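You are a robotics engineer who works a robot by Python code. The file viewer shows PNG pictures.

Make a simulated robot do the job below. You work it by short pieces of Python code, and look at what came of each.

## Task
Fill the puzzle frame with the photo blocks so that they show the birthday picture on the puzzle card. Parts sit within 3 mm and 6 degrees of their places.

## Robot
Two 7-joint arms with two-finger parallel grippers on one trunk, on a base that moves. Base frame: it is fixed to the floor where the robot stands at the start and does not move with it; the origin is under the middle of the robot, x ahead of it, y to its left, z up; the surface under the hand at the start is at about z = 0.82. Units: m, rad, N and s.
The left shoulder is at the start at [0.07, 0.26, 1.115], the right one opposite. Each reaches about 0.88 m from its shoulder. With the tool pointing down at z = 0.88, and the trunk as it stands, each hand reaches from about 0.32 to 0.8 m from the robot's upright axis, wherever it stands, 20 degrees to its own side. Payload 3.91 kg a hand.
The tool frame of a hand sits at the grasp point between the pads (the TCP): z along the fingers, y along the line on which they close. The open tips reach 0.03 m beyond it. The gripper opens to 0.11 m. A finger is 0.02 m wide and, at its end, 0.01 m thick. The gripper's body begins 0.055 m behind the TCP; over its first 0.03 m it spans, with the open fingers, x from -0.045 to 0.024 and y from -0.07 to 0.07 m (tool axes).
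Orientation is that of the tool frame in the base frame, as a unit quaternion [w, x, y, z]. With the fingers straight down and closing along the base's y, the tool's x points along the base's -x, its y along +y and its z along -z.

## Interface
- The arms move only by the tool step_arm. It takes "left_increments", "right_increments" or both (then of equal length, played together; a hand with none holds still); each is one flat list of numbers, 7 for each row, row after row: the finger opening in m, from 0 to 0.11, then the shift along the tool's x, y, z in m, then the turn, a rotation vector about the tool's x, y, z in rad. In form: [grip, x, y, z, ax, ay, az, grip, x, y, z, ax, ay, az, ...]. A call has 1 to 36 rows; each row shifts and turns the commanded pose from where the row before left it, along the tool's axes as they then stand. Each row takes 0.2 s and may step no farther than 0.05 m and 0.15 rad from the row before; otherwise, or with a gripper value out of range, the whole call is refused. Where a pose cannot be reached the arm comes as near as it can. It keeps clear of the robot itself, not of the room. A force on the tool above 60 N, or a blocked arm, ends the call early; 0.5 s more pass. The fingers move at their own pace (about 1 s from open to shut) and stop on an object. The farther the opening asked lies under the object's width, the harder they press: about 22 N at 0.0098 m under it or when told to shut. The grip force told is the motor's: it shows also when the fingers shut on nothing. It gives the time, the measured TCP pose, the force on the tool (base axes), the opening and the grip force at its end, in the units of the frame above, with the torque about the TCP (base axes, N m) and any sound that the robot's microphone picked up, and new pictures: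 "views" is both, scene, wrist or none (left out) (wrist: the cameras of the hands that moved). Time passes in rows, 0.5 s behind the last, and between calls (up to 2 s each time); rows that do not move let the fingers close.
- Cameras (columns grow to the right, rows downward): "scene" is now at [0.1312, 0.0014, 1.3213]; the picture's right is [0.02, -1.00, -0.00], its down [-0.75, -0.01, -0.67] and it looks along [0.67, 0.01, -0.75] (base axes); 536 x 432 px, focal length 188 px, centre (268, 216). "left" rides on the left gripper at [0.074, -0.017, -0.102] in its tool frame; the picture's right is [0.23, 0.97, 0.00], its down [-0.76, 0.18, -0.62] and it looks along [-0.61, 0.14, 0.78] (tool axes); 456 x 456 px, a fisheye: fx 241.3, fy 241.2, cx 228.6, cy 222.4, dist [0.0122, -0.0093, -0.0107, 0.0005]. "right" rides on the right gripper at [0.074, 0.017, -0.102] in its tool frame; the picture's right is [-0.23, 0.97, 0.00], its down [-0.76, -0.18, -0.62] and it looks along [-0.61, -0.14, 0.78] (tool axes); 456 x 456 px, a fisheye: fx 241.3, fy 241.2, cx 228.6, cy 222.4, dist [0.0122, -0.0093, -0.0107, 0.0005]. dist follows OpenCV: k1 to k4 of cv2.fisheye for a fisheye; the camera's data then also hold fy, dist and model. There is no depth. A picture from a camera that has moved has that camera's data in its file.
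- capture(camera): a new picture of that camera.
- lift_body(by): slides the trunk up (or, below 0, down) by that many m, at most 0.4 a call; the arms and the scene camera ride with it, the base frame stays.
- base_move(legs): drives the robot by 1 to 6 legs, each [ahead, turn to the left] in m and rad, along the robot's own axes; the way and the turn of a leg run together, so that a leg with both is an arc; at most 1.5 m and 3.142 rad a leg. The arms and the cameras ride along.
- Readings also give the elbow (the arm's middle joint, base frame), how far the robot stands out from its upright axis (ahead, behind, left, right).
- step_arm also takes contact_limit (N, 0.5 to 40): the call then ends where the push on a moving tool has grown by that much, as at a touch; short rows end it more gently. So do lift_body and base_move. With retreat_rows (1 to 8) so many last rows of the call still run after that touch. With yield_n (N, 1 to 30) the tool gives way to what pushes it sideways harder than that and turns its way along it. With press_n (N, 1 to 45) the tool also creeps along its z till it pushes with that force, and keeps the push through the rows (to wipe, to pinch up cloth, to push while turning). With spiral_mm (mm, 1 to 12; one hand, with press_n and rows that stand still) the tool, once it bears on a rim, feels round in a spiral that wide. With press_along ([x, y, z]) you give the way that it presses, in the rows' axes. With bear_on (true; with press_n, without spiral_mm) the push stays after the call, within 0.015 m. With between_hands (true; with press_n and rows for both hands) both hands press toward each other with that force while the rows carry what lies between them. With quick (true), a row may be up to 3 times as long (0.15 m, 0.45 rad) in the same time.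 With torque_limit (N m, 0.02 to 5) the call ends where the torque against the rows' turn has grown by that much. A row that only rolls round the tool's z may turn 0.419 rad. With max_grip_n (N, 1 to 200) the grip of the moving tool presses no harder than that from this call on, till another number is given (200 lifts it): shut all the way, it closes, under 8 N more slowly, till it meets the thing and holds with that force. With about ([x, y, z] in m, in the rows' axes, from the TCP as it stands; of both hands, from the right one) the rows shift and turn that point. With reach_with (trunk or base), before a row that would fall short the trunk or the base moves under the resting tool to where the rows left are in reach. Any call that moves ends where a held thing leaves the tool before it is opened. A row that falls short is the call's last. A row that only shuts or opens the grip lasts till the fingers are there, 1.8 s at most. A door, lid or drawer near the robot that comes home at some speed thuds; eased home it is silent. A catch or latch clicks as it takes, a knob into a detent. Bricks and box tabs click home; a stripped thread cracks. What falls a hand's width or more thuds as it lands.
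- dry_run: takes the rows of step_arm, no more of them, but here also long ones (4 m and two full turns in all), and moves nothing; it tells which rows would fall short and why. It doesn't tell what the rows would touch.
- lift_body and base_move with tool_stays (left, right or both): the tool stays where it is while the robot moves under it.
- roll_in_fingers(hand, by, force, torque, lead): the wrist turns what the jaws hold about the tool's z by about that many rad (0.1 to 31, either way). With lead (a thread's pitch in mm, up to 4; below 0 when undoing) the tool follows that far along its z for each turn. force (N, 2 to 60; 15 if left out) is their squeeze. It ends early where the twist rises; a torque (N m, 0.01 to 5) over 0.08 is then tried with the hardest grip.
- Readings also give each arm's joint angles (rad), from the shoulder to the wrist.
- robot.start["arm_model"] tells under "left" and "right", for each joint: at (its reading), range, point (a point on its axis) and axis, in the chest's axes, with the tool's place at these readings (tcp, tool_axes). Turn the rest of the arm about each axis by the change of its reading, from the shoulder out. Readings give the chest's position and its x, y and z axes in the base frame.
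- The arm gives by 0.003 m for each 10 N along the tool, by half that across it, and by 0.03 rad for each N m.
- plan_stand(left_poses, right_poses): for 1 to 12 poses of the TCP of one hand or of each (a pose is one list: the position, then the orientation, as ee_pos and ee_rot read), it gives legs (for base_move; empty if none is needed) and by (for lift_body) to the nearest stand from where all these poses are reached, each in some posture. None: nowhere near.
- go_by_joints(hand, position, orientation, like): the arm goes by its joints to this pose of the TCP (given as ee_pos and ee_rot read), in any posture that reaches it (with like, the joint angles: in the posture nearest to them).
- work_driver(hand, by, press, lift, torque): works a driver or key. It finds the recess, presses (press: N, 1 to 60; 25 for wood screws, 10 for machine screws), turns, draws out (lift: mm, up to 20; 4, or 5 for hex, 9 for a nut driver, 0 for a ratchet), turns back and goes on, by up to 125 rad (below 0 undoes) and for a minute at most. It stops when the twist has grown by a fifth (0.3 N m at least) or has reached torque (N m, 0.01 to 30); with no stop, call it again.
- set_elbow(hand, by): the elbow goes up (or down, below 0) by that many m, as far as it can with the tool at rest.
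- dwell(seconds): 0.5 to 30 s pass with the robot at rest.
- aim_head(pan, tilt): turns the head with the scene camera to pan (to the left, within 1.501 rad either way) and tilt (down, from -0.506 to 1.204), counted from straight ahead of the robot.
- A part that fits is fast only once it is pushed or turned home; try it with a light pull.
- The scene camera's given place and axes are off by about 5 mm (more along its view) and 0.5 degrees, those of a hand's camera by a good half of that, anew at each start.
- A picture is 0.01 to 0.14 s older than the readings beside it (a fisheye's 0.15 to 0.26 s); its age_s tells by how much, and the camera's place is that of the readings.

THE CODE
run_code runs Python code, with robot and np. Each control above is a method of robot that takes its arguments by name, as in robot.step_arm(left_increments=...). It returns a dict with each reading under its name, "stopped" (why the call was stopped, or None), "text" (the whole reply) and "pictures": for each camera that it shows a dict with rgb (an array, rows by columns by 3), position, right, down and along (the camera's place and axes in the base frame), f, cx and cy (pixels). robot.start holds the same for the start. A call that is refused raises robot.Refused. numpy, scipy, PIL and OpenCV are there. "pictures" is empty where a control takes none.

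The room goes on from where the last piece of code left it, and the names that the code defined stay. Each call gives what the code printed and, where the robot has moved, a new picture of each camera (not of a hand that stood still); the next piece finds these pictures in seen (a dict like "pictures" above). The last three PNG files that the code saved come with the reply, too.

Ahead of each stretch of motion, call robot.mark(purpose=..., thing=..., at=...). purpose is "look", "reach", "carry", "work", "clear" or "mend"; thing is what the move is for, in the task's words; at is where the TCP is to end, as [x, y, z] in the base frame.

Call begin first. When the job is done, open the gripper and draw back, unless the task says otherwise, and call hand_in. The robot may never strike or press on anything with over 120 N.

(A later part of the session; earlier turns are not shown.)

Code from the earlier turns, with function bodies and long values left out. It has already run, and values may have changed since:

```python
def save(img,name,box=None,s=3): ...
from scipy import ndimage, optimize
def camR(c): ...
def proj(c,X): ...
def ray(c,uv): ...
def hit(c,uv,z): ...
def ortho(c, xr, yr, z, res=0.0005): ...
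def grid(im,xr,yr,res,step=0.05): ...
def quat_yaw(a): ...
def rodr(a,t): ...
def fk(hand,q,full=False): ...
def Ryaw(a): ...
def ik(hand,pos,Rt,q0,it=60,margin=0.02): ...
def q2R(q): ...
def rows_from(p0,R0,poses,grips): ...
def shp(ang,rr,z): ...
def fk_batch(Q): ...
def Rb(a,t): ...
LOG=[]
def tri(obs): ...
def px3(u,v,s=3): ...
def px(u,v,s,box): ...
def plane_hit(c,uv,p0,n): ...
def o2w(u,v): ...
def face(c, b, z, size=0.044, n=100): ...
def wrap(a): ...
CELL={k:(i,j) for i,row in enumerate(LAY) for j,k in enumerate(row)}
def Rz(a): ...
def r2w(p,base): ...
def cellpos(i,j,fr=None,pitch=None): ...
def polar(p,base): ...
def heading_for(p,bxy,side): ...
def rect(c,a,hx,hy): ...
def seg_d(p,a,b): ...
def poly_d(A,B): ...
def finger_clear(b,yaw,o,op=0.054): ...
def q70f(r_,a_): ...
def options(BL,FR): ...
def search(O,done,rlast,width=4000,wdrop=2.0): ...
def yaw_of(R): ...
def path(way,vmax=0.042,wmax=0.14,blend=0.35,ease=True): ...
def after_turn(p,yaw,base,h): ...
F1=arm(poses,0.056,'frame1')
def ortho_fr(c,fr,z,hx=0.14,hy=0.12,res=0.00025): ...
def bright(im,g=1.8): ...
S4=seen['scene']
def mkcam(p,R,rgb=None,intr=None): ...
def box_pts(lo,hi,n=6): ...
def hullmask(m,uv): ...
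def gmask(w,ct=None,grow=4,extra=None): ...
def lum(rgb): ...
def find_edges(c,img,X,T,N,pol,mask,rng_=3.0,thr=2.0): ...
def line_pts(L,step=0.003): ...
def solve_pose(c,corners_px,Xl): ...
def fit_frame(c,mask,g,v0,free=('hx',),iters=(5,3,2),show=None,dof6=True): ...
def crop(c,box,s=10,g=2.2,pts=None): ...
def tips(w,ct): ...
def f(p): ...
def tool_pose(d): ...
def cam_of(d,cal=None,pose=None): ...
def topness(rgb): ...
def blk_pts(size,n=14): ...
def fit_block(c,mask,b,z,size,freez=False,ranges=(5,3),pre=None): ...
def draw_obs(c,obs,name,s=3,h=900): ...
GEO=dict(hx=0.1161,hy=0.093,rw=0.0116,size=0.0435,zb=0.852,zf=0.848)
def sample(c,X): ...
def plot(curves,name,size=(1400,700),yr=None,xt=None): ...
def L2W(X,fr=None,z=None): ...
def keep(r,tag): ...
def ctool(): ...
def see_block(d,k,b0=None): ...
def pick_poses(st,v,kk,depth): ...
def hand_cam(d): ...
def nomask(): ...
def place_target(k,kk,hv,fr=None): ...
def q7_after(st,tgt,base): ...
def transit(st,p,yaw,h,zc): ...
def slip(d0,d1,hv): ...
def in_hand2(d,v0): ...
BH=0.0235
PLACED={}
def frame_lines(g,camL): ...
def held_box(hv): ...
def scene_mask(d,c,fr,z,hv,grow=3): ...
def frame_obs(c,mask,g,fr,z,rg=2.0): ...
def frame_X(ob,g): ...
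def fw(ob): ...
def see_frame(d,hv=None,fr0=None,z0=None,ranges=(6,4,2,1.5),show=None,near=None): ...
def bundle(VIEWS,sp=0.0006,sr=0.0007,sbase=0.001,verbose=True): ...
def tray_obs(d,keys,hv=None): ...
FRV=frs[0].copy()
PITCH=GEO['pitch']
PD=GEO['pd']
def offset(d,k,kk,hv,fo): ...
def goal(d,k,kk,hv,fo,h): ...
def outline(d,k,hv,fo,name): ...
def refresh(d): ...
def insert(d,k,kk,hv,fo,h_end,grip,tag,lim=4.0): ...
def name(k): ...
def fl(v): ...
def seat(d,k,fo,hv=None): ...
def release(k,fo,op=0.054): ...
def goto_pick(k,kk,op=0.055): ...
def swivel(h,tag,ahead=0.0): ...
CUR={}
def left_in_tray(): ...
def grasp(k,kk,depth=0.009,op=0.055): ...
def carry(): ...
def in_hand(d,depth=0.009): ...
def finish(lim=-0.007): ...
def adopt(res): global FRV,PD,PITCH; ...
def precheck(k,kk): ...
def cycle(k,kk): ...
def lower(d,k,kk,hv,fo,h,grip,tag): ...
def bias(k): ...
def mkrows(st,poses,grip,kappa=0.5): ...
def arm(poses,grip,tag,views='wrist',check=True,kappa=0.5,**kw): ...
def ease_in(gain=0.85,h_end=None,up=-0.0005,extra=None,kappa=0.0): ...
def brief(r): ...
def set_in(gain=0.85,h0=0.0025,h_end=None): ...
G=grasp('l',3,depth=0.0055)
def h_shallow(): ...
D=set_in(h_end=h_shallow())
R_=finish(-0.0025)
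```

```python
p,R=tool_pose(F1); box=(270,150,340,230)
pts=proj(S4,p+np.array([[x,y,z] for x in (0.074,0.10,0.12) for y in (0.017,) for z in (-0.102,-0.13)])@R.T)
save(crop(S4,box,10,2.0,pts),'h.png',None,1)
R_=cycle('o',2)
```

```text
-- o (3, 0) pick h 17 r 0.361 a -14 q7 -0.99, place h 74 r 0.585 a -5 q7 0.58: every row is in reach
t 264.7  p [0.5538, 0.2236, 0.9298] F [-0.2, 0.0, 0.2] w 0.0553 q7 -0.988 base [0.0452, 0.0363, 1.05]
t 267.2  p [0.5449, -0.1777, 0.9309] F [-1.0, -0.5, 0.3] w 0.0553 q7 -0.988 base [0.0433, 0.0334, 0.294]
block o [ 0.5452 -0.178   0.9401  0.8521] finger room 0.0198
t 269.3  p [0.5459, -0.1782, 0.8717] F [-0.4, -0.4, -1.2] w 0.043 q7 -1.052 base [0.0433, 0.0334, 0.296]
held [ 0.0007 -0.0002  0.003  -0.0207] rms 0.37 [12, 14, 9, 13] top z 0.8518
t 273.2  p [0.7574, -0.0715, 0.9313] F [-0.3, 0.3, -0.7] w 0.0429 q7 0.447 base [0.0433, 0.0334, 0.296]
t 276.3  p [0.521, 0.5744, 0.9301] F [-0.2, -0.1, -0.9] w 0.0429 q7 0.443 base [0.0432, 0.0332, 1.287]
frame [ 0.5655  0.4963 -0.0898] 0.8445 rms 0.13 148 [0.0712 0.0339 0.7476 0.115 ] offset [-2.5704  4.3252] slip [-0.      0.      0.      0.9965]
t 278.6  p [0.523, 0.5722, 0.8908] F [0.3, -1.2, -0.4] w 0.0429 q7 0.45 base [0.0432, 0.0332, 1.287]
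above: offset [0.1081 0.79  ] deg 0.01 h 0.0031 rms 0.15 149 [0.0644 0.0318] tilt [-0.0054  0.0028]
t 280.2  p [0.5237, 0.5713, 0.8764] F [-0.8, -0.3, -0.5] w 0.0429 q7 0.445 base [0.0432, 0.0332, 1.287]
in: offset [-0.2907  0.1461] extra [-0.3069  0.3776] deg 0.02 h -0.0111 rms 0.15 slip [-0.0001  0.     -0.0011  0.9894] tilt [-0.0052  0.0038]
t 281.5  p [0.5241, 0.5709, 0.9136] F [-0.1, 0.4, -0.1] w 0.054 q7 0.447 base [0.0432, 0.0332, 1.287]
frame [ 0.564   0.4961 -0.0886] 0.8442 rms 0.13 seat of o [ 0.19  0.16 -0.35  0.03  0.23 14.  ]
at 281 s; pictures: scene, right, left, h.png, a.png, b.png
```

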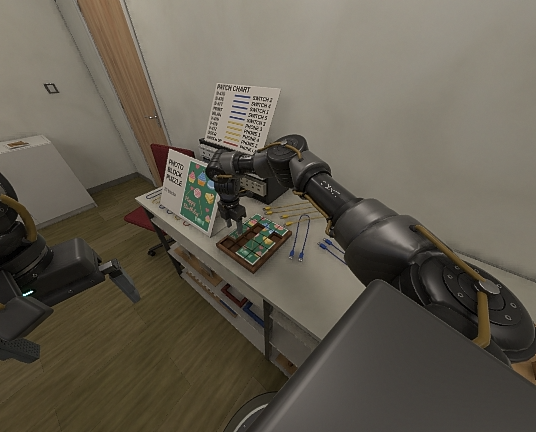

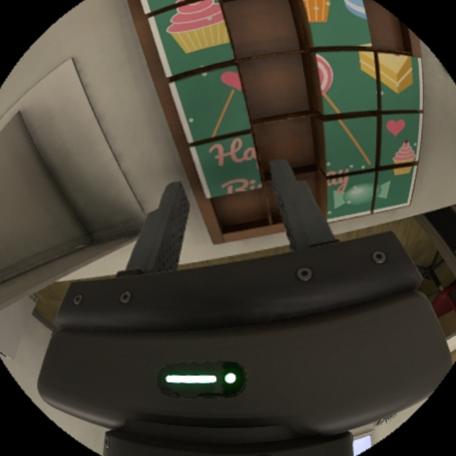

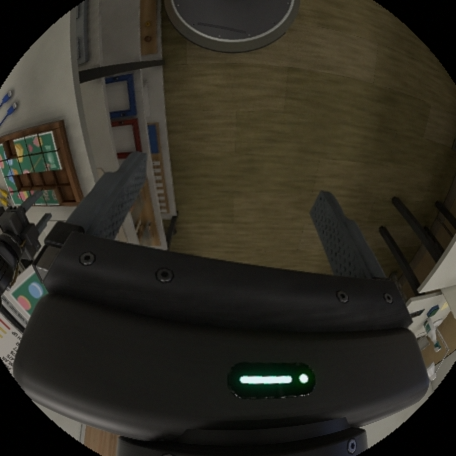

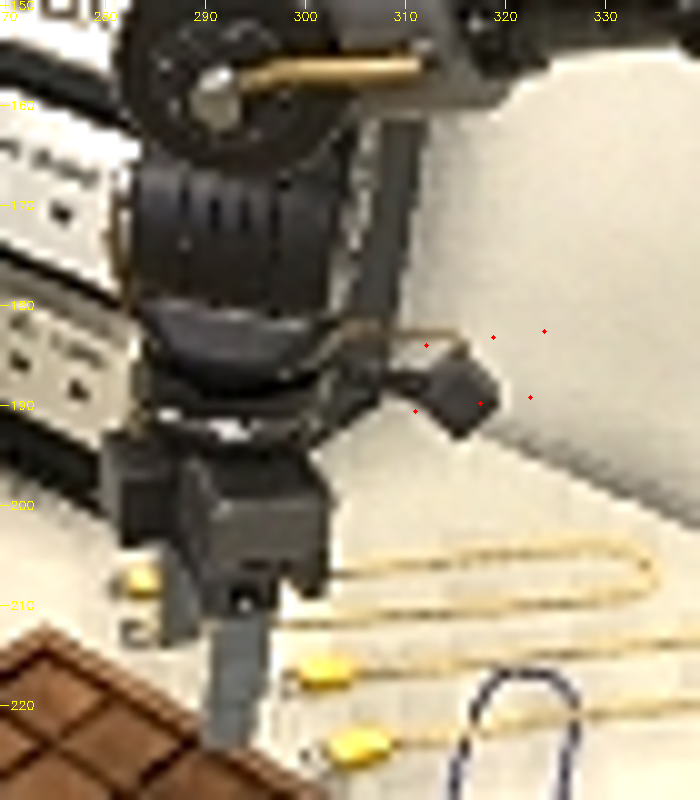

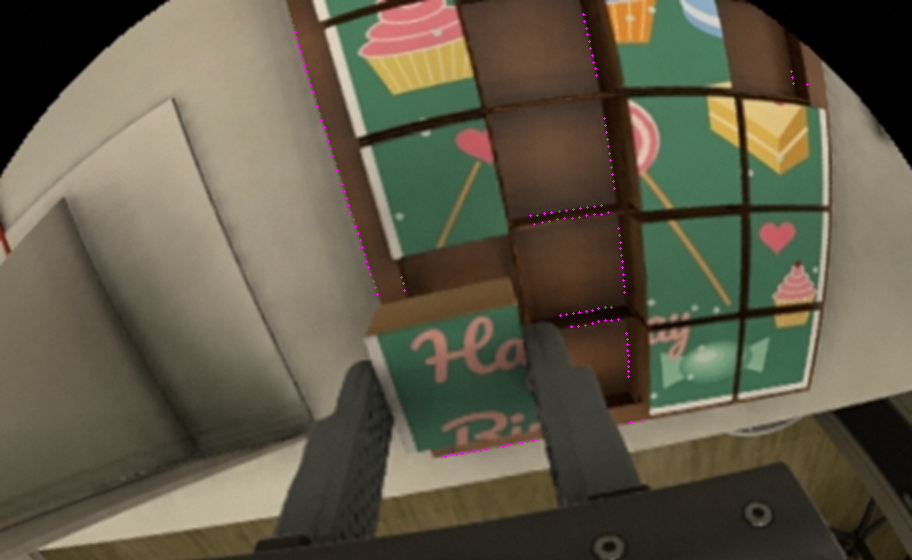

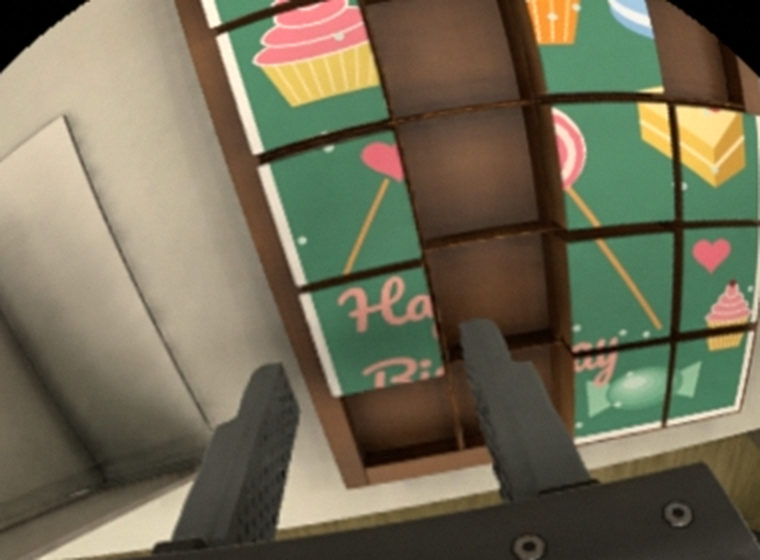

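```python
SEATS={}
def note_seats(d,keys):
    for k in keys:
        s_=seat(d,k,d['ff'])
        if s_ is not None and s_[5]>=9 and s_[4]<0.3: SEATS.setdefault(k,[]).append(s_[:4])
order=list(PLACED); full=dict(PLACED)
for d in LOG:
    if d['tag'].startswith('clear_'):
        ks=order[:order.index(d['tag'][6:])+1]; PLACED.clear(); PLACED.update({k:True for k in ks}); d['ff']=see_frame(d,None,near=CELL[ks[-1]]); note_seats(d,ks)
PLACED.clear(); PLACED.update(full)
for k,v in SEATS.items(): print(k,CELL[k],len(v),np.median(v,0).round(2),np.std(v,0).round(2))
see_frame0=see_frame
def see_frame(d,hv=None,fr0=None,z0=None,ranges=(6,4,2,1.5),show=None,near=None):
    f0=see_frame0(d,hv,fr0,z0,ranges,None,near); c=cam_of(d); v=np.append(f0['fr'],f0['z']); ob=f0['fo']; X=frame_X(ob,GEO)
    col=ndimage.gaussian_filter(c['rgb'].astype(float),(0.4,0.4,0)); m=gmask(d['w'],ctool(),3,None if hv is None else held_box(hv))
    U,T,N=blk_pts(GEO['size'],8); XB=[];TB=[];NB=[]
    for k in PLACED:
        if k in SEATS:
            s_=np.median(SEATS[k][-4:],0); i,j=CELL[k]; R=Rz(np.radians(s_[2]))
            XB.append(U@R.T+np.array([(2-i)*PITCH+s_[0]/1000,(1.5-j)*PITCH+s_[1]/1000,BH-PD+s_[3]/1000])); TB.append(T@R.T); NB.append(N@R.T)
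    XB,TB,NB=map(np.vstack,(XB,TB,NB)); ctr=np.array([(2-near[0])*PITCH,(1.5-near[1])*PITCH]); wn=lambda X:1/np.sqrt(1+(np.linalg.norm(X[:,:2]-ctr,axis=1)/0.09)**2)
    for rg in (1.5,1.2):
        R=Rz(v[2]); e,n,ok,G=find_edges(c,col,XB@R.T+np.array([v[0],v[1],v[3]]),TB@R.T,NB@R.T,0,m,rg,10)
        XA=np.vstack([X,XB[ok]]); E=np.vstack([ob[:,4:6],e[ok]]); NN=np.vstack([ob[:,6:8],n[ok]]); w=np.append(fw(ob),np.full(ok.sum(),0.7))*wn(XA)
        def f(p): return np.append(w*((proj(c,XA@Rz(p[2]).T+np.array([p[0],p[1],p[3]]))-E)*NN).sum(1),0.5*(p[3]-GEO['zf'])/0.001)
        so=optimize.least_squares(f,v,loss='cauchy',f_scale=0.3,x_scale=1e-3); v=so.x
    r=so.fun[:-1]/w; sd=np.sqrt(np.diag(np.linalg.inv(so.jac.T@so.jac)))*0.25
    if show: draw_obs(c,[dict(e=E)],show,2,560)
    return dict(fr=v[:3],z=v[3],fo=ob,rms=float(np.sqrt(np.mean(np.minimum(r**2,1)))),sd=sd*1000,lines=f0['lines'],diff=(v-np.append(f0['fr'],f0['z']))*1000)
x=see_frame(R_,None,near=CELL['o']); print(x['diff'],x['rms'],x['sd'])
finish0=finish
def finish(lim=-0.007):
    r=finish0(lim); note_seats(r,list(PLACED)); return r
R_=cycle('n',3)
```

```text
b (4, 3) 7 [-0.26  0.4  -0.04 -0.16] [0.35 0.28 0.06 0.46]
s (1, 0) 6 [-0.18 -0.29 -0.12 -0.2 ] [0.1  0.15 0.09 0.19]
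a (0, 0) 3 [-0.1   0.59  0.23 -0.4 ] [0.13 0.13 0.04 0.42]
i (4, 2) 4 [-0.16 -0.07  0.12 -0.54] [0.17 0.13 0.15 0.25]
f (2, 2) 9 [ 0.38 -0.1  -0.07 -0.21] [0.15 0.15 0.1  0.31]
g (0, 2) 6 [-0.3   0.44  0.08  0.04] [0.1  0.13 0.02 0.24]
j (1, 2) 7 [ 0.56  0.3  -0.13 -0.22] [0.09 0.12 0.11 0.28]
p (0, 3) 4 [-0.57  0.54 -0.   -0.02] [0.09 0.2  0.06 0.2 ]
q (2, 0) 4 [-0.6  -0.2   0.06 -0.4 ] [0.2  0.26 0.15 0.42]
r (2, 3) 3 [-0.23  0.   -0.31 -0.2 ] [0.14 0.1  0.06 0.14]
e (3, 3) 3 [ 0.34 -0.26 -0.13 -0.52] [0.21 0.22 0.11 0.23]
m (0, 1) 2 [-0.4  -0.33 -0.08  0.16] [0.12 0.12 0.04 0.02]
l (3, 2) 2 [-0.4   0.76  0.2  -0.03] [0.02 0.12 0.01 0.04]
o (3, 0) 1 [ 0.19  0.16 -0.35  0.03] [0. 0. 0. 0.]
[ 0.0077 -0.0156  0.0086  0.0529] 0.17226660499579702 [0.0368 0.0225 0.3412 0.0553]
-- n (2, 1) pick h 22 r 0.362 a -11 q7 0.19, place h 66 r 0.583 a -3 q7 -1.21: every row is in reach
t 283.3  p [0.4743, 0.3528, 0.9297] F [-0.5, 0.3, -0.6] w 0.0553 q7 0.316 base [0.0432, 0.0332, 1.287]
t 286.2  p [0.5579, -0.1162, 0.9302] F [1.0, 0.5, 0.4] w 0.0553 q7 0.314 base [0.0407, 0.0335, 0.37]
block n [ 0.559  -0.1118 -1.8111  0.8529] finger room 0.0263
t 288.4  p [0.5595, -0.1132, 0.8731] F [-0.2, -0.3, 0.2] w 0.0431 q7 0.241 base [0.0407, 0.0336, 0.37]
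held [ 0.0011 -0.      0.0028 -0.0203] rms 0.42 [13, 14, 12, 9] top z 0.8519
t 291.3  p [0.7559, 0.004, 0.9302] F [0.5, -0.6, -0.4] w 0.0431 q7 -1.138 base [0.0407, 0.0336, 0.37]
t 293.9  p [0.5654, 0.5198, 0.9296] F [-0.4, 0.0, -0.1] w 0.0431 q7 -1.138 base [0.0442, 0.038, 1.163]
frame [ 0.5644  0.4961 -0.0897] 0.8446 rms 0.22 310 [0.0325 0.0263 0.3434 0.0521] offset [-1.0419 -0.4143] slip [-0.0025  0.0005  0.0171  0.8543]
t 296.4  p [0.5659, 0.5214, 0.892] F [-0.2, -0.4, -0.3] w 0.0431 q7 -1.147 base [0.0442, 0.0381, 1.161]
above: offset [ 0.0886 -0.5206] deg 0.16 h 0.0027 rms 0.23 266 [0.0312 0.0233] tilt [ 0.003 -0.002]
t 298.2 STOP stopped in row 6 (right hand): the force on the tool changed by as much as was asked; the  p [0.5661, 0.5216, 0.882] F [-0.8, 0.1, 0.9] w 0.0431 q7 -1.143 base [0.0442, 0.0381, 1.161]
in: offset [-0.0786 -0.5731] extra [-0.0919 -0.145 ] deg -0.29 h -0.0060 rms 0.23 slip [-0.0026  0.0005  0.0071  0.8665] tilt [ 0.0011 -0.0037]
Traceback (most recent call last):
  File "code52", line 35, in <module>
    R_=cycle('n',3)
  File "code42", line 15, in cycle
    precheck(k,kk); goto_pick(k,kk); grasp(k,kk); carry(); set_in(); return finish()
                                                                            ~~~~~~^^
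  File "code52", line 34, in finish
    r=finish0(lim); note_seats(r,list(PLACED)); return r
  File "code38", line 5, in finish
    assert CUR['h']<lim and (CUR['sl'] is None or np.abs(CUR['sl'][:2]).max()<0.0006) and np.linalg.norm(d['r']['right_contact_force'])<8,(CUR['h'],CUR['sl'])
           ^^^^^^^^^^^^^^^^^^^^^^^^^^^^^^^^^^^^^^^^^^^^^^^^^^^^^^^^^^^^^^^^^^^^^^^^^^^^^^^^^^^^^^^^^^^^^^^^^^^^^^^^^^^^^^^^^^^^^^^^^^^^^^
AssertionError: (np.float64(-0.005957291411397114), array([-0.0026,  0.0005,  0.0071,  0.8665]))
at 298 s; pictures: scene, right, left, a.png
```

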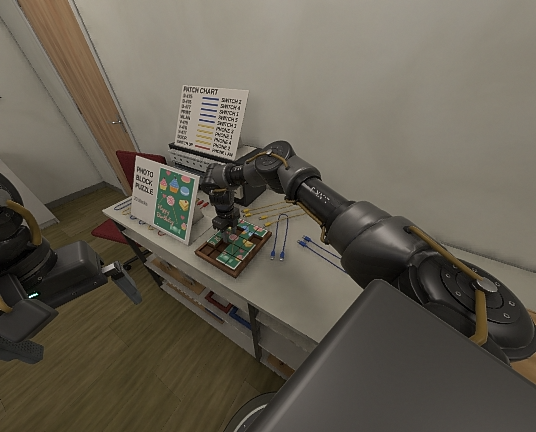

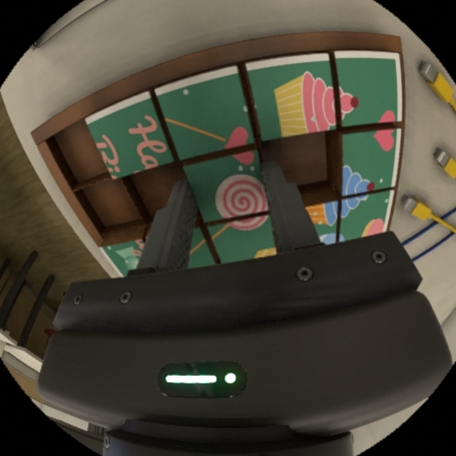

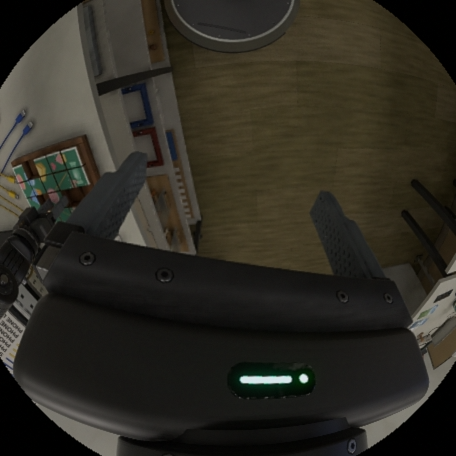

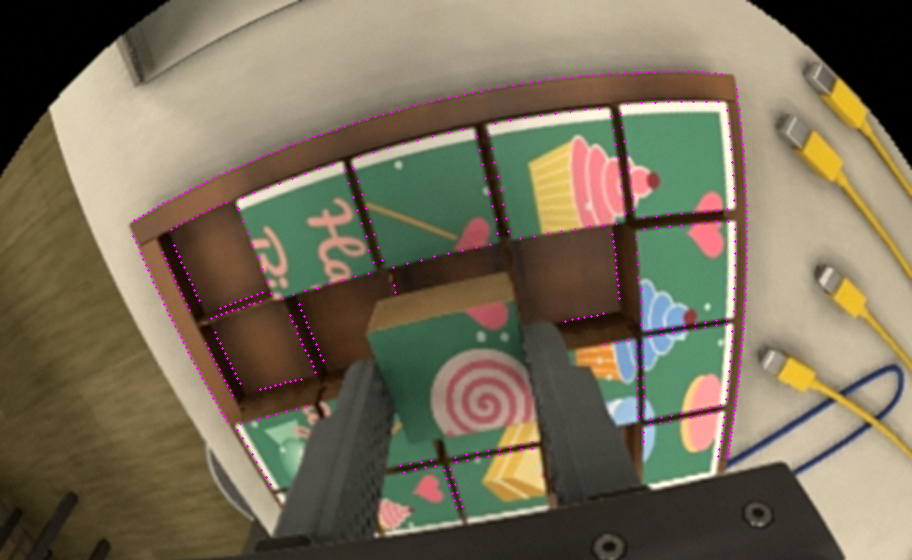

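```python
ds=[d for d in LOG if d['tag'] in('hover_n','grip_n','over_n','pre_n','in_n')]
save(np.vstack([np.hstack([crop(d['pics']['right'],(160,115,300,240),5,1.7) for d in ds[1:3]]),np.hstack([crop(d['pics']['right'],(160,115,300,240),5,1.7) for d in ds[3:5]])]),'h.png',None,1)
save(np.hstack([bright(d['pics']['right']['rgb'],1.4)[:300] for d in ds[:2]]),'g.png',None,1.6)
d=LOG[-1]
for z0 in (-0.0225,-0.025):
    o=fit_block(hand_cam(d),gmask(d['w']+0.012,ctool(),0),[0.001,0,0.003],z0,GEO['size'],True,(2,2)); print(o['v'],o['rms'],o['sides'])
print(CUR['oh']['raw'],seat(d,'n',CUR['fo']), CUR['g']['r']['right_grip_force'])
for x in LOG[-7:]: print(x['tag'],x['r']['right_grip_force'],x['w'],x['r']['text'].count('sound'))
```

```text
[ 0.0018 -0.0004  0.0029 -0.0268] 0.39427736116411066 [14, 14, 14, 12]
[ 0.0018 -0.0004  0.0032 -0.0268] 0.3926174212404803 [14, 14, 14, 12]
[ 0.0008  0.      0.0029 -0.0197] [-0.74 -1.32 -0.41 -1.82  0.17  0.  ] 22.0
to_n 0.1 0.0553 0
hover_n 0.0 0.0553 0
grip_n 22.0 0.0431 0
lift_n 21.7 0.0431 0
over_n 22.1 0.0431 0
pre_n 22.3 0.0431 0
in_n 21.9 0.0431 0
at 298 s; pictures: h.png, g.png
```

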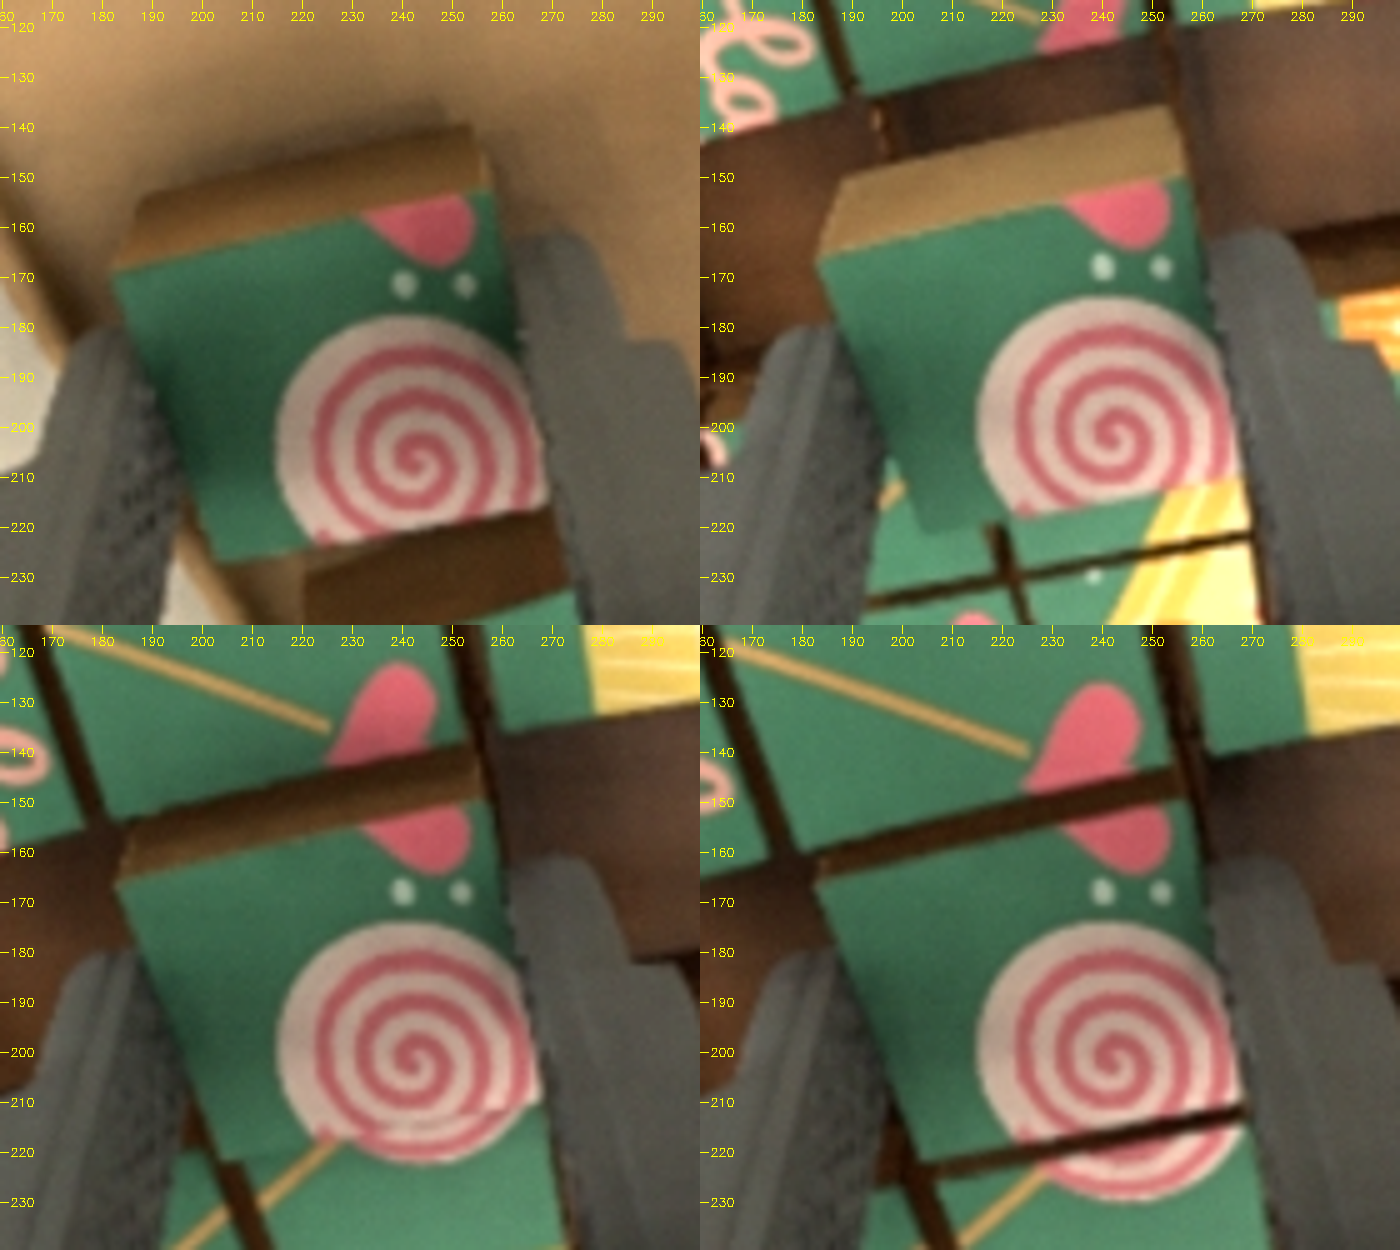

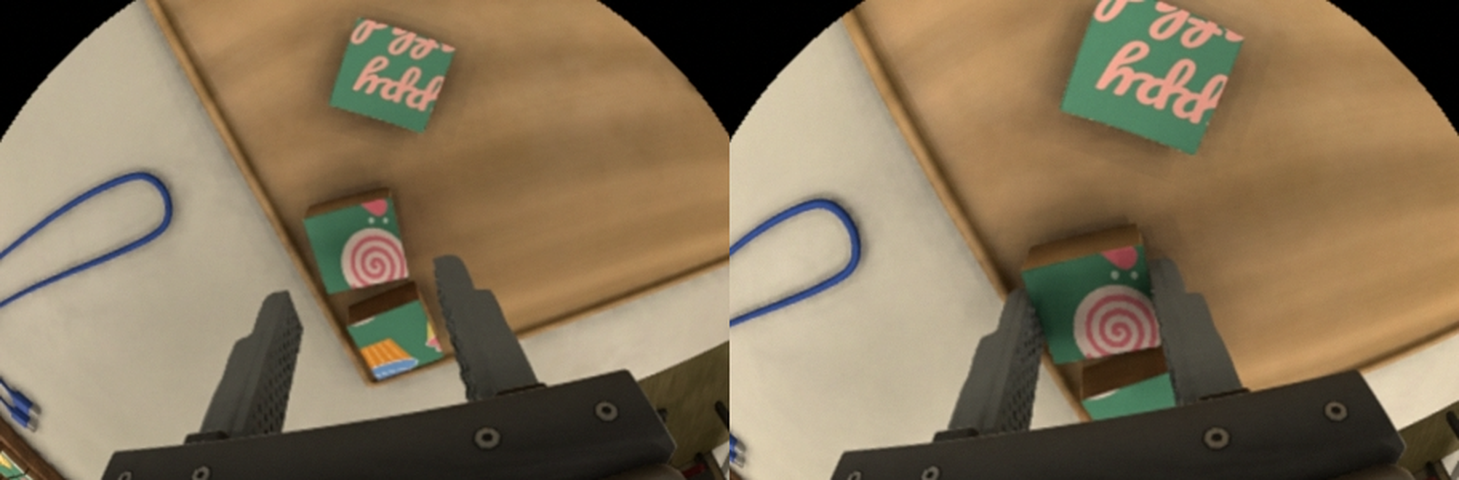

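```python
R_=release('n',CUR['fo']); CUR.clear(); note_seats(R_,list(PLACED))
save(bright(R_['pics']['right']['rgb'],1.5),'b.png',(80,20,400,260),4)
for k in PLACED:
    s_=seat(R_,k,R_['ff'])
    if s_ is not None and s_[5]>=8: print(k,CELL[k],s_)
```

```text
t 299.6  p [0.5652, 0.5232, 0.9163] F [-0.1, 0.3, 0.6] w 0.054 q7 -1.141 base [0.0442, 0.0381, 1.161]
frame [ 0.5646  0.4966 -0.0887] 0.8453 rms 0.22 seat of n [ 0.09 -0.46 -0.2  -0.12  0.18 14.  ]
s (1, 0) [ 0.15 -0.33 -0.17 -0.47  0.15 14.  ]
a (0, 0) [-0.18  0.64  0.14 -0.14  0.08 14.  ]
f (2, 2) [ 0.39  0.12 -0.09  0.06  0.19 14.  ]
g (0, 2) [-0.62  1.03 -0.12  0.35  0.11 11.  ]
q (2, 0) [-0.41 -0.28 -0.05 -0.37  0.19 14.  ]
m (0, 1) [-0.26 -0.41 -0.08 -0.16  0.1  14.  ]
o (3, 0) [ 0.17  0.14 -0.38 -0.32  0.17 12.  ]
n (2, 1) [ 0.09 -0.46 -0.2  -0.12  0.18 14.  ]
at 300 s; pictures: scene, right, b.png
```

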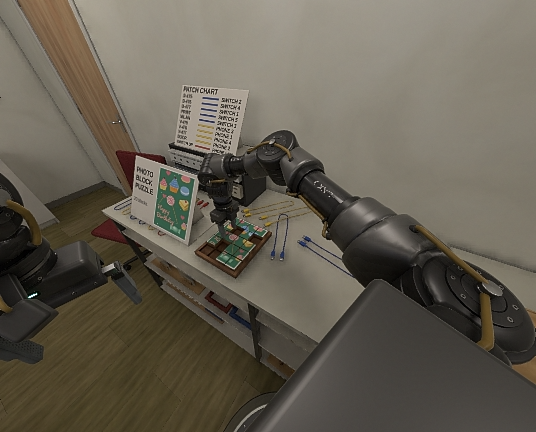

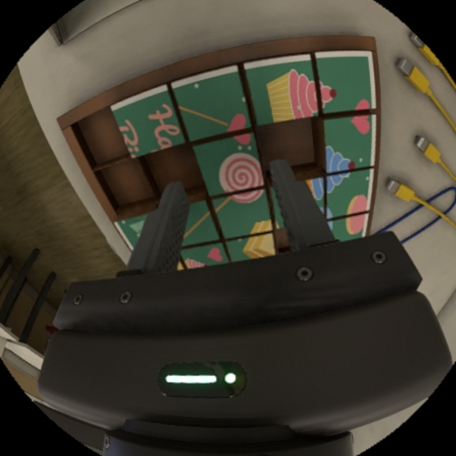

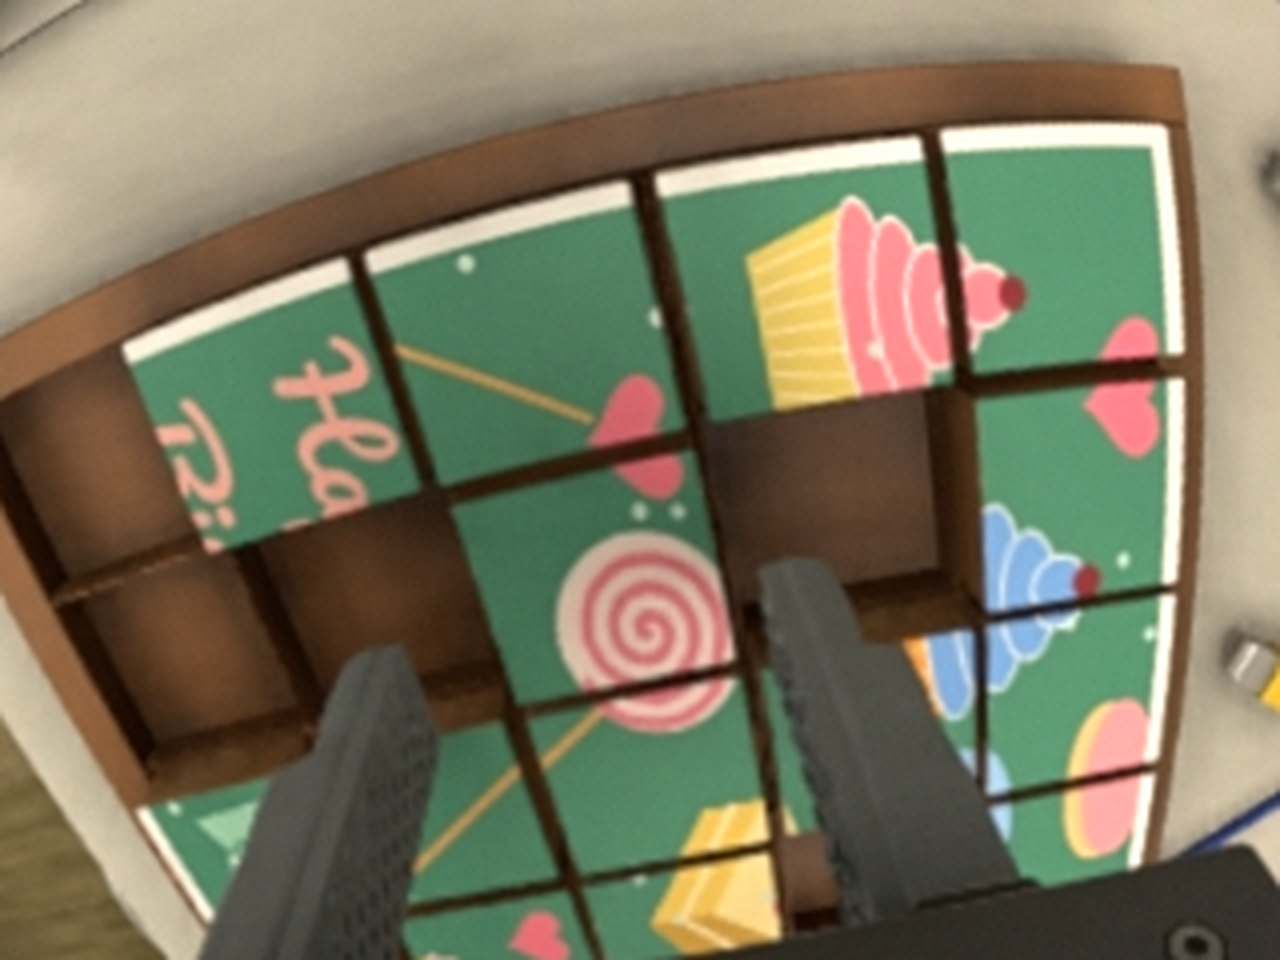

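```python
def no_slip():
    sl=slip(CUR['g'],LOG[-1],CUR['hv']); assert sl is not None and np.abs(sl[:2]).max()<0.0004,sl
def cycle(k,kk,shallow=False):
    i,j=CELL[k]; nb=[(i,j-1),(i,j+1)] if kk%2==0 else [(i-1,j),(i+1,j)]
    assert shallow or not any(CELL[p] in nb for p in PLACED)
    precheck(k,kk); goto_pick(k,kk); grasp(k,kk,0.0058 if shallow else 0.0095); carry(); no_slip()
    set_in(h_end=h_shallow() if shallow else None); return finish(-0.0025 if shallow else -0.007)
R_=cycle('d',1,True)
```

```text
-- d (1, 3) pick h 16 r 0.550 a -33 q7 -1.48, place h 52 r 0.585 a 6 q7 1.87: every row is in reach
t 301.9  p [0.7669, 0.3042, 0.93] F [0.2, -0.8, -0.3] w 0.055 q7 -1.473 base [0.0442, 0.0381, 1.161]
t 305.2  p [0.708, -0.3583, 0.9304] F [0.3, 0.6, -0.4] w 0.055 q7 -1.473 base [0.0421, 0.0322, 0.276]
block d [ 0.7096 -0.3538  2.0661  0.8513] finger room 0.0141
t 307.4  p [0.711, -0.3539, 0.8773] F [-0.4, 0.8, 0.2] w 0.0431 q7 -1.485 base [0.0421, 0.0322, 0.276]
held [ 0.0002 -0.      0.0033 -0.0249] rms 0.40 [14, 14, 14, 11] top z 0.8526
t 312.3  p [0.7228, 0.0144, 0.9329] F [-0.7, -0.1, -0.5] w 0.0431 q7 1.834 base [0.0421, 0.0322, 0.276]
t 314.5  p [0.6, 0.4263, 0.932] F [-0.8, 0.5, -0.9] w 0.0431 q7 1.831 base [0.0428, 0.0339, 0.911]
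frame [ 0.5649  0.4955 -0.0908] 0.8446 rms 0.22 137 [0.0505 0.0596 0.6247 0.0787] offset [-4.7571  5.9574] slip [ 0.     -0.      0.      0.9705]
t 316.0  p [0.6049, 0.419, 0.8958] F [0.0, 0.1, 0.4] w 0.0431 q7 1.827 base [0.0428, 0.0339, 0.911]
above: offset [ 2.7002 23.7024] deg 0.10 h 0.0039 rms 0.41 68 [0.0713 0.1406] tilt [ 0.0034 -0.0001]
Traceback (most recent call last):
  File "code55", line 9, in <module>
    R_=cycle('d',1,True)
  File "code55", line 8, in cycle
    set_in(h_end=h_shallow() if shallow else None); return finish(-0.0025 if shallow else -0.007)
    ~~~~~~^^^^^^^^^^^^^^^^^^^^^^^^^^^^^^^^^^^^^^^^
  File "code46", line 6, in set_in
    assert not d2['r']['stopped'] and np.linalg.norm(e)<0.0025 and abs(a)<0.02 and f2['rms']<0.45 and max(f2['sd'][:2])<0.15
           ^^^^^^^^^^^^^^^^^^^^^^^^^^^^^^^^^^^^^^^^^^^^^^^^^^^^^^^^^^^^^^^^^^^^^^^^^^^^^^^^^^^^^^^^^^^^^^^^^^^^^^^^^^^^^^^^^
AssertionError
at 316 s; pictures: scene, right, left, a.png
```

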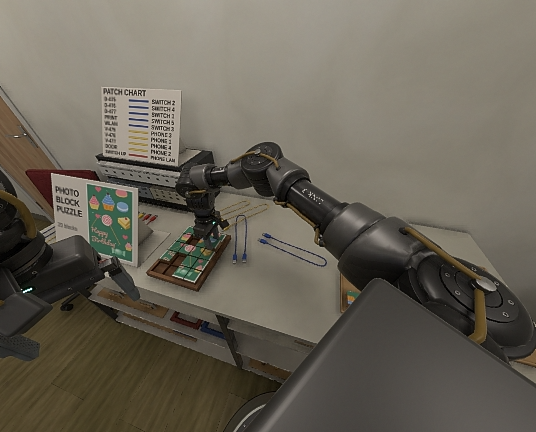

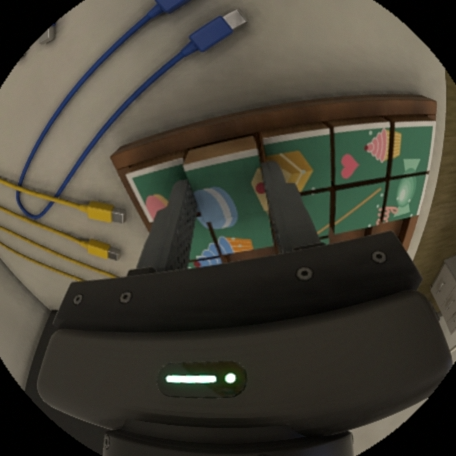

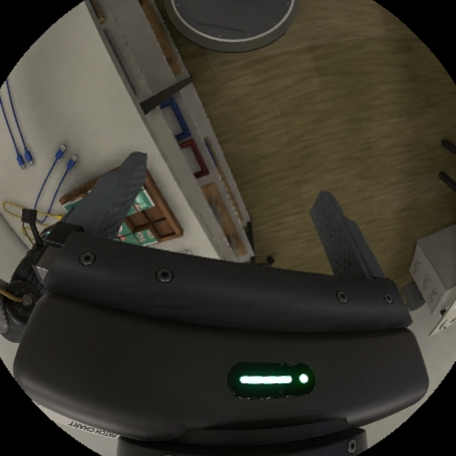

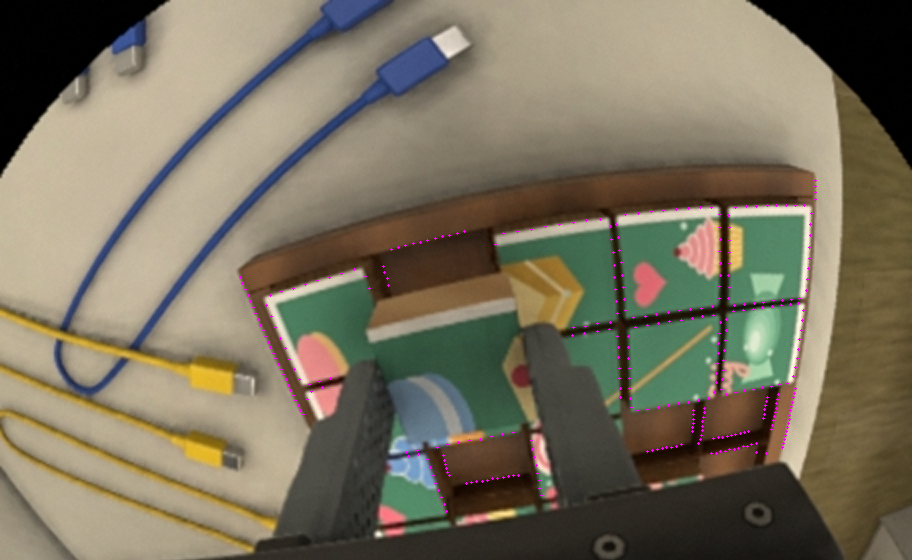

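```python
def see_frame(d,hv=None,fr0=None,z0=None,ranges=(4,2.5,1.5,1.2),show=None,near=None):
    c=cam_of(d); v0=np.array([*(FRV if fr0 is None else fr0),GEO['zf'] if z0 is None else z0]); v=v0.copy()
    col=ndimage.gaussian_filter(c['rgb'].astype(float),(0.4,0.4,0)); gch=ndimage.gaussian_filter(np.minimum(c['rgb'][...,1],110).astype(float),0.5); m=gmask(d['w'],ctool(),3,None if hv is None else held_box(hv))
    U,T,N=blk_pts(GEO['size'],8); XB=[];TB=[];NB=[]
    for k in PLACED:
        if k in SEATS:
            s_=np.median(SEATS[k][-4:],0); i,j=CELL[k]; R=Rz(np.radians(s_[2]))
            XB.append(U@R.T+np.array([(2-i)*PITCH+s_[0]/1000,(1.5-j)*PITCH+s_[1]/1000,BH-PD+s_[3]/1000])); TB.append(T@R.T); NB.append(N@R.T)
    XB,TB,NB=map(np.vstack,(XB,TB,NB)); ctr=np.array([(2-near[0])*PITCH,(1.5-near[1])*PITCH]); wn=lambda X:1/np.sqrt(1+(np.linalg.norm(X[:,:2]-ctr,axis=1)/0.09)**2)
    for it,rg in enumerate(ranges):
        ob=frame_obs(c,scene_mask(d,c,v[:3],v[3],hv,int(rg)+1),GEO,v[:3],v[3],rg); X=frame_X(ob,GEO); R=Rz(v[2]); XW=XB@R.T+np.array([v[0],v[1],v[3]])
        e,n,ok,G=find_edges(c,gch,XW,TB@R.T,NB@R.T,-1,m,rg,8) if it<2 else find_edges(c,col,XW,TB@R.T,NB@R.T,0,m,rg,10)
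        XA=np.vstack([X,XB[ok]]); E=np.vstack([ob[:,4:6],e[ok]]); NN=np.vstack([ob[:,6:8],n[ok]]); w=np.append(fw(ob),np.full(ok.sum(),0.7))*wn(XA)
        def f(p): return np.append(w*((proj(c,XA@Rz(p[2]).T+np.array([p[0],p[1],p[3]]))-E)*NN).sum(1),0.3*(p-v0)/np.array([0.002,0.002,0.004,0.001]))
        so=optimize.least_squares(f,v,loss='cauchy',f_scale=1.0 if it==0 else 0.3,x_scale=1e-3); v=so.x
    r=so.fun[:-4]/w; sd=np.sqrt(np.diag(np.linalg.inv(so.jac.T@so.jac)))*0.25
    if show: draw_obs(c,[dict(e=E)],show,2,560)
    return dict(fr=v[:3],z=v[3],fo=ob,rms=float(np.sqrt(np.mean(np.minimum(r**2,1)))),sd=sd*1000,n=len(E))
for d in LOG[-2:]:
    f2=see_frame(d,CUR['hv'],near=CELL['d'],show='a.png'); e,a,h=offset(d,'d',1,CUR['hv'],f2)
    print(d['tag'],f2['fr'],f2['z'],'offset',e*1000,'deg %.2f h %.4f'%(np.degrees(a),h),'rms %.2f'%f2['rms'],f2['n'],f2['sd'],slip(CUR['g'],d,CUR['hv']))
CUR['fo']=f2; outline(d,'d',CUR['hv'],f2,'b.png')
```

```text
over_d [ 0.5649  0.4955 -0.0908] 0.8445707635595536 offset [-4.7585  5.9549] deg 0.70 h 0.0397 rms 0.22 348 [0.0504 0.0598 0.6205 0.0796] [ 0.     -0.      0.      0.9705]
pre_d [ 0.5638  0.4968 -0.0915] 0.8433457813506863 offset [ 0.4908 -0.4381] deg 0.13 h 0.0039 rms 0.23 236 [0.0565 0.0639 0.7169 0.0686] [-0.     -0.      0.0003  0.9645]
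at 316 s; pictures: a.png, b.png
```

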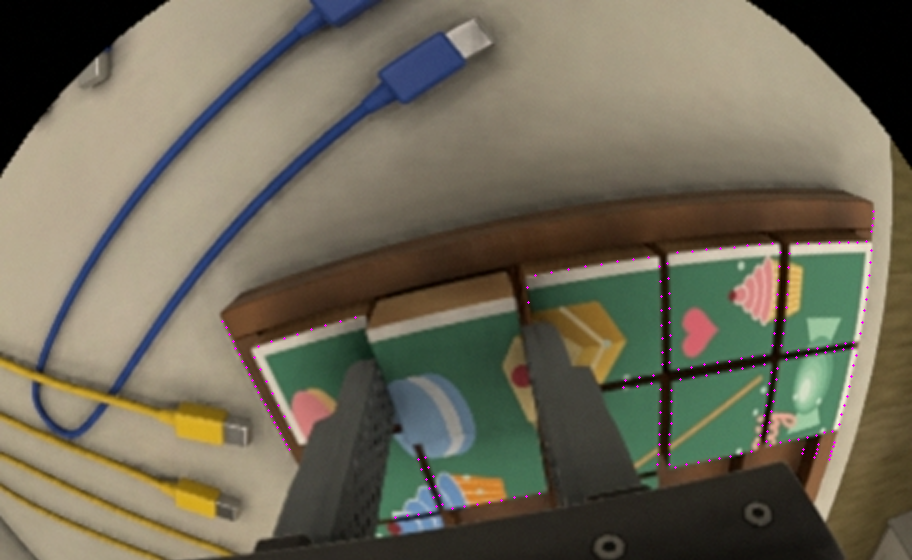

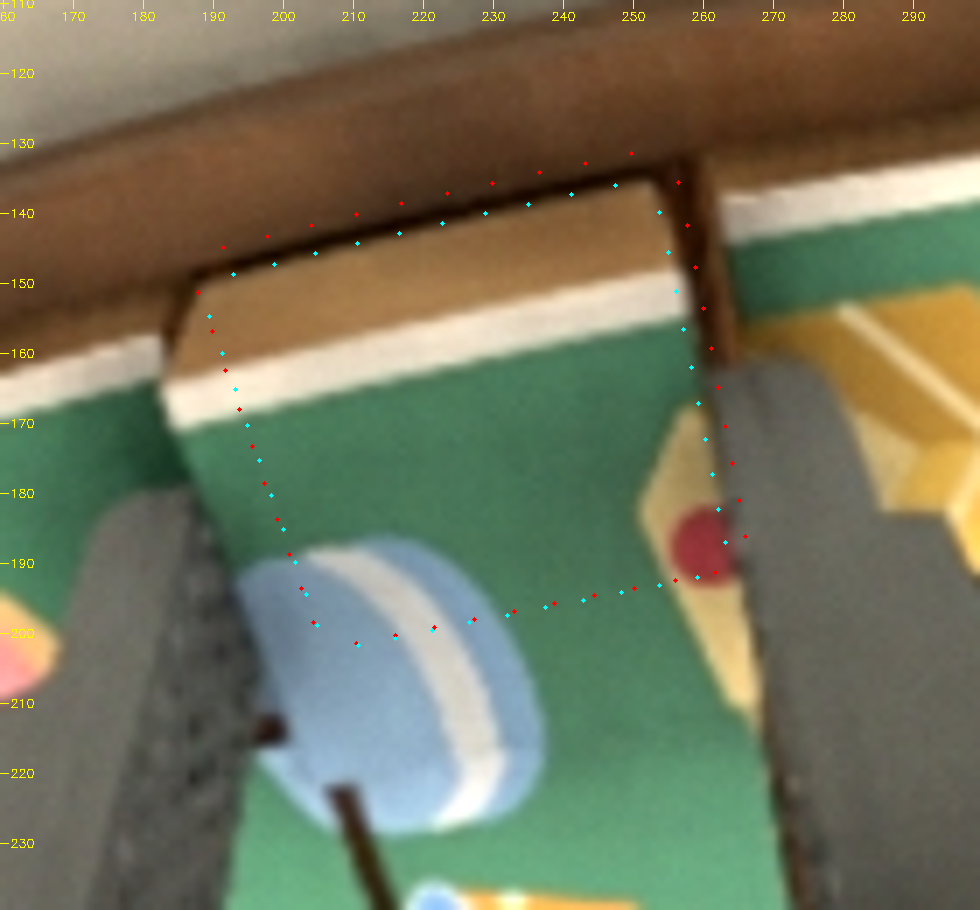

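```python
D=ease_in(h_end=h_shallow()); R_=finish(-0.0025)
```

```text
t 317.2  p [0.6043, 0.4214, 0.8864] F [-0.5, 0.2, 0.1] w 0.0431 q7 1.822 base [0.0428, 0.0339, 0.911]
in: offset [-0.4032 -0.2094] extra [-0.4768  0.2063] deg 0.21 h -0.0059 rms 0.19 slip [-0.     -0.      0.0009  0.97  ] tilt [0.0035 0.0008]
t 318.5  p [0.6034, 0.4201, 0.9208] F [-0.1, -0.4, -0.3] w 0.0543 q7 1.836 base [0.0428, 0.0339, 0.911]
frame [ 0.5657  0.497  -0.0911] 0.846 rms 0.22 seat of d [-0.37 -0.25 -0.2  -0.15  0.12 14.  ]
at 319 s; pictures: scene, right, b.png
```

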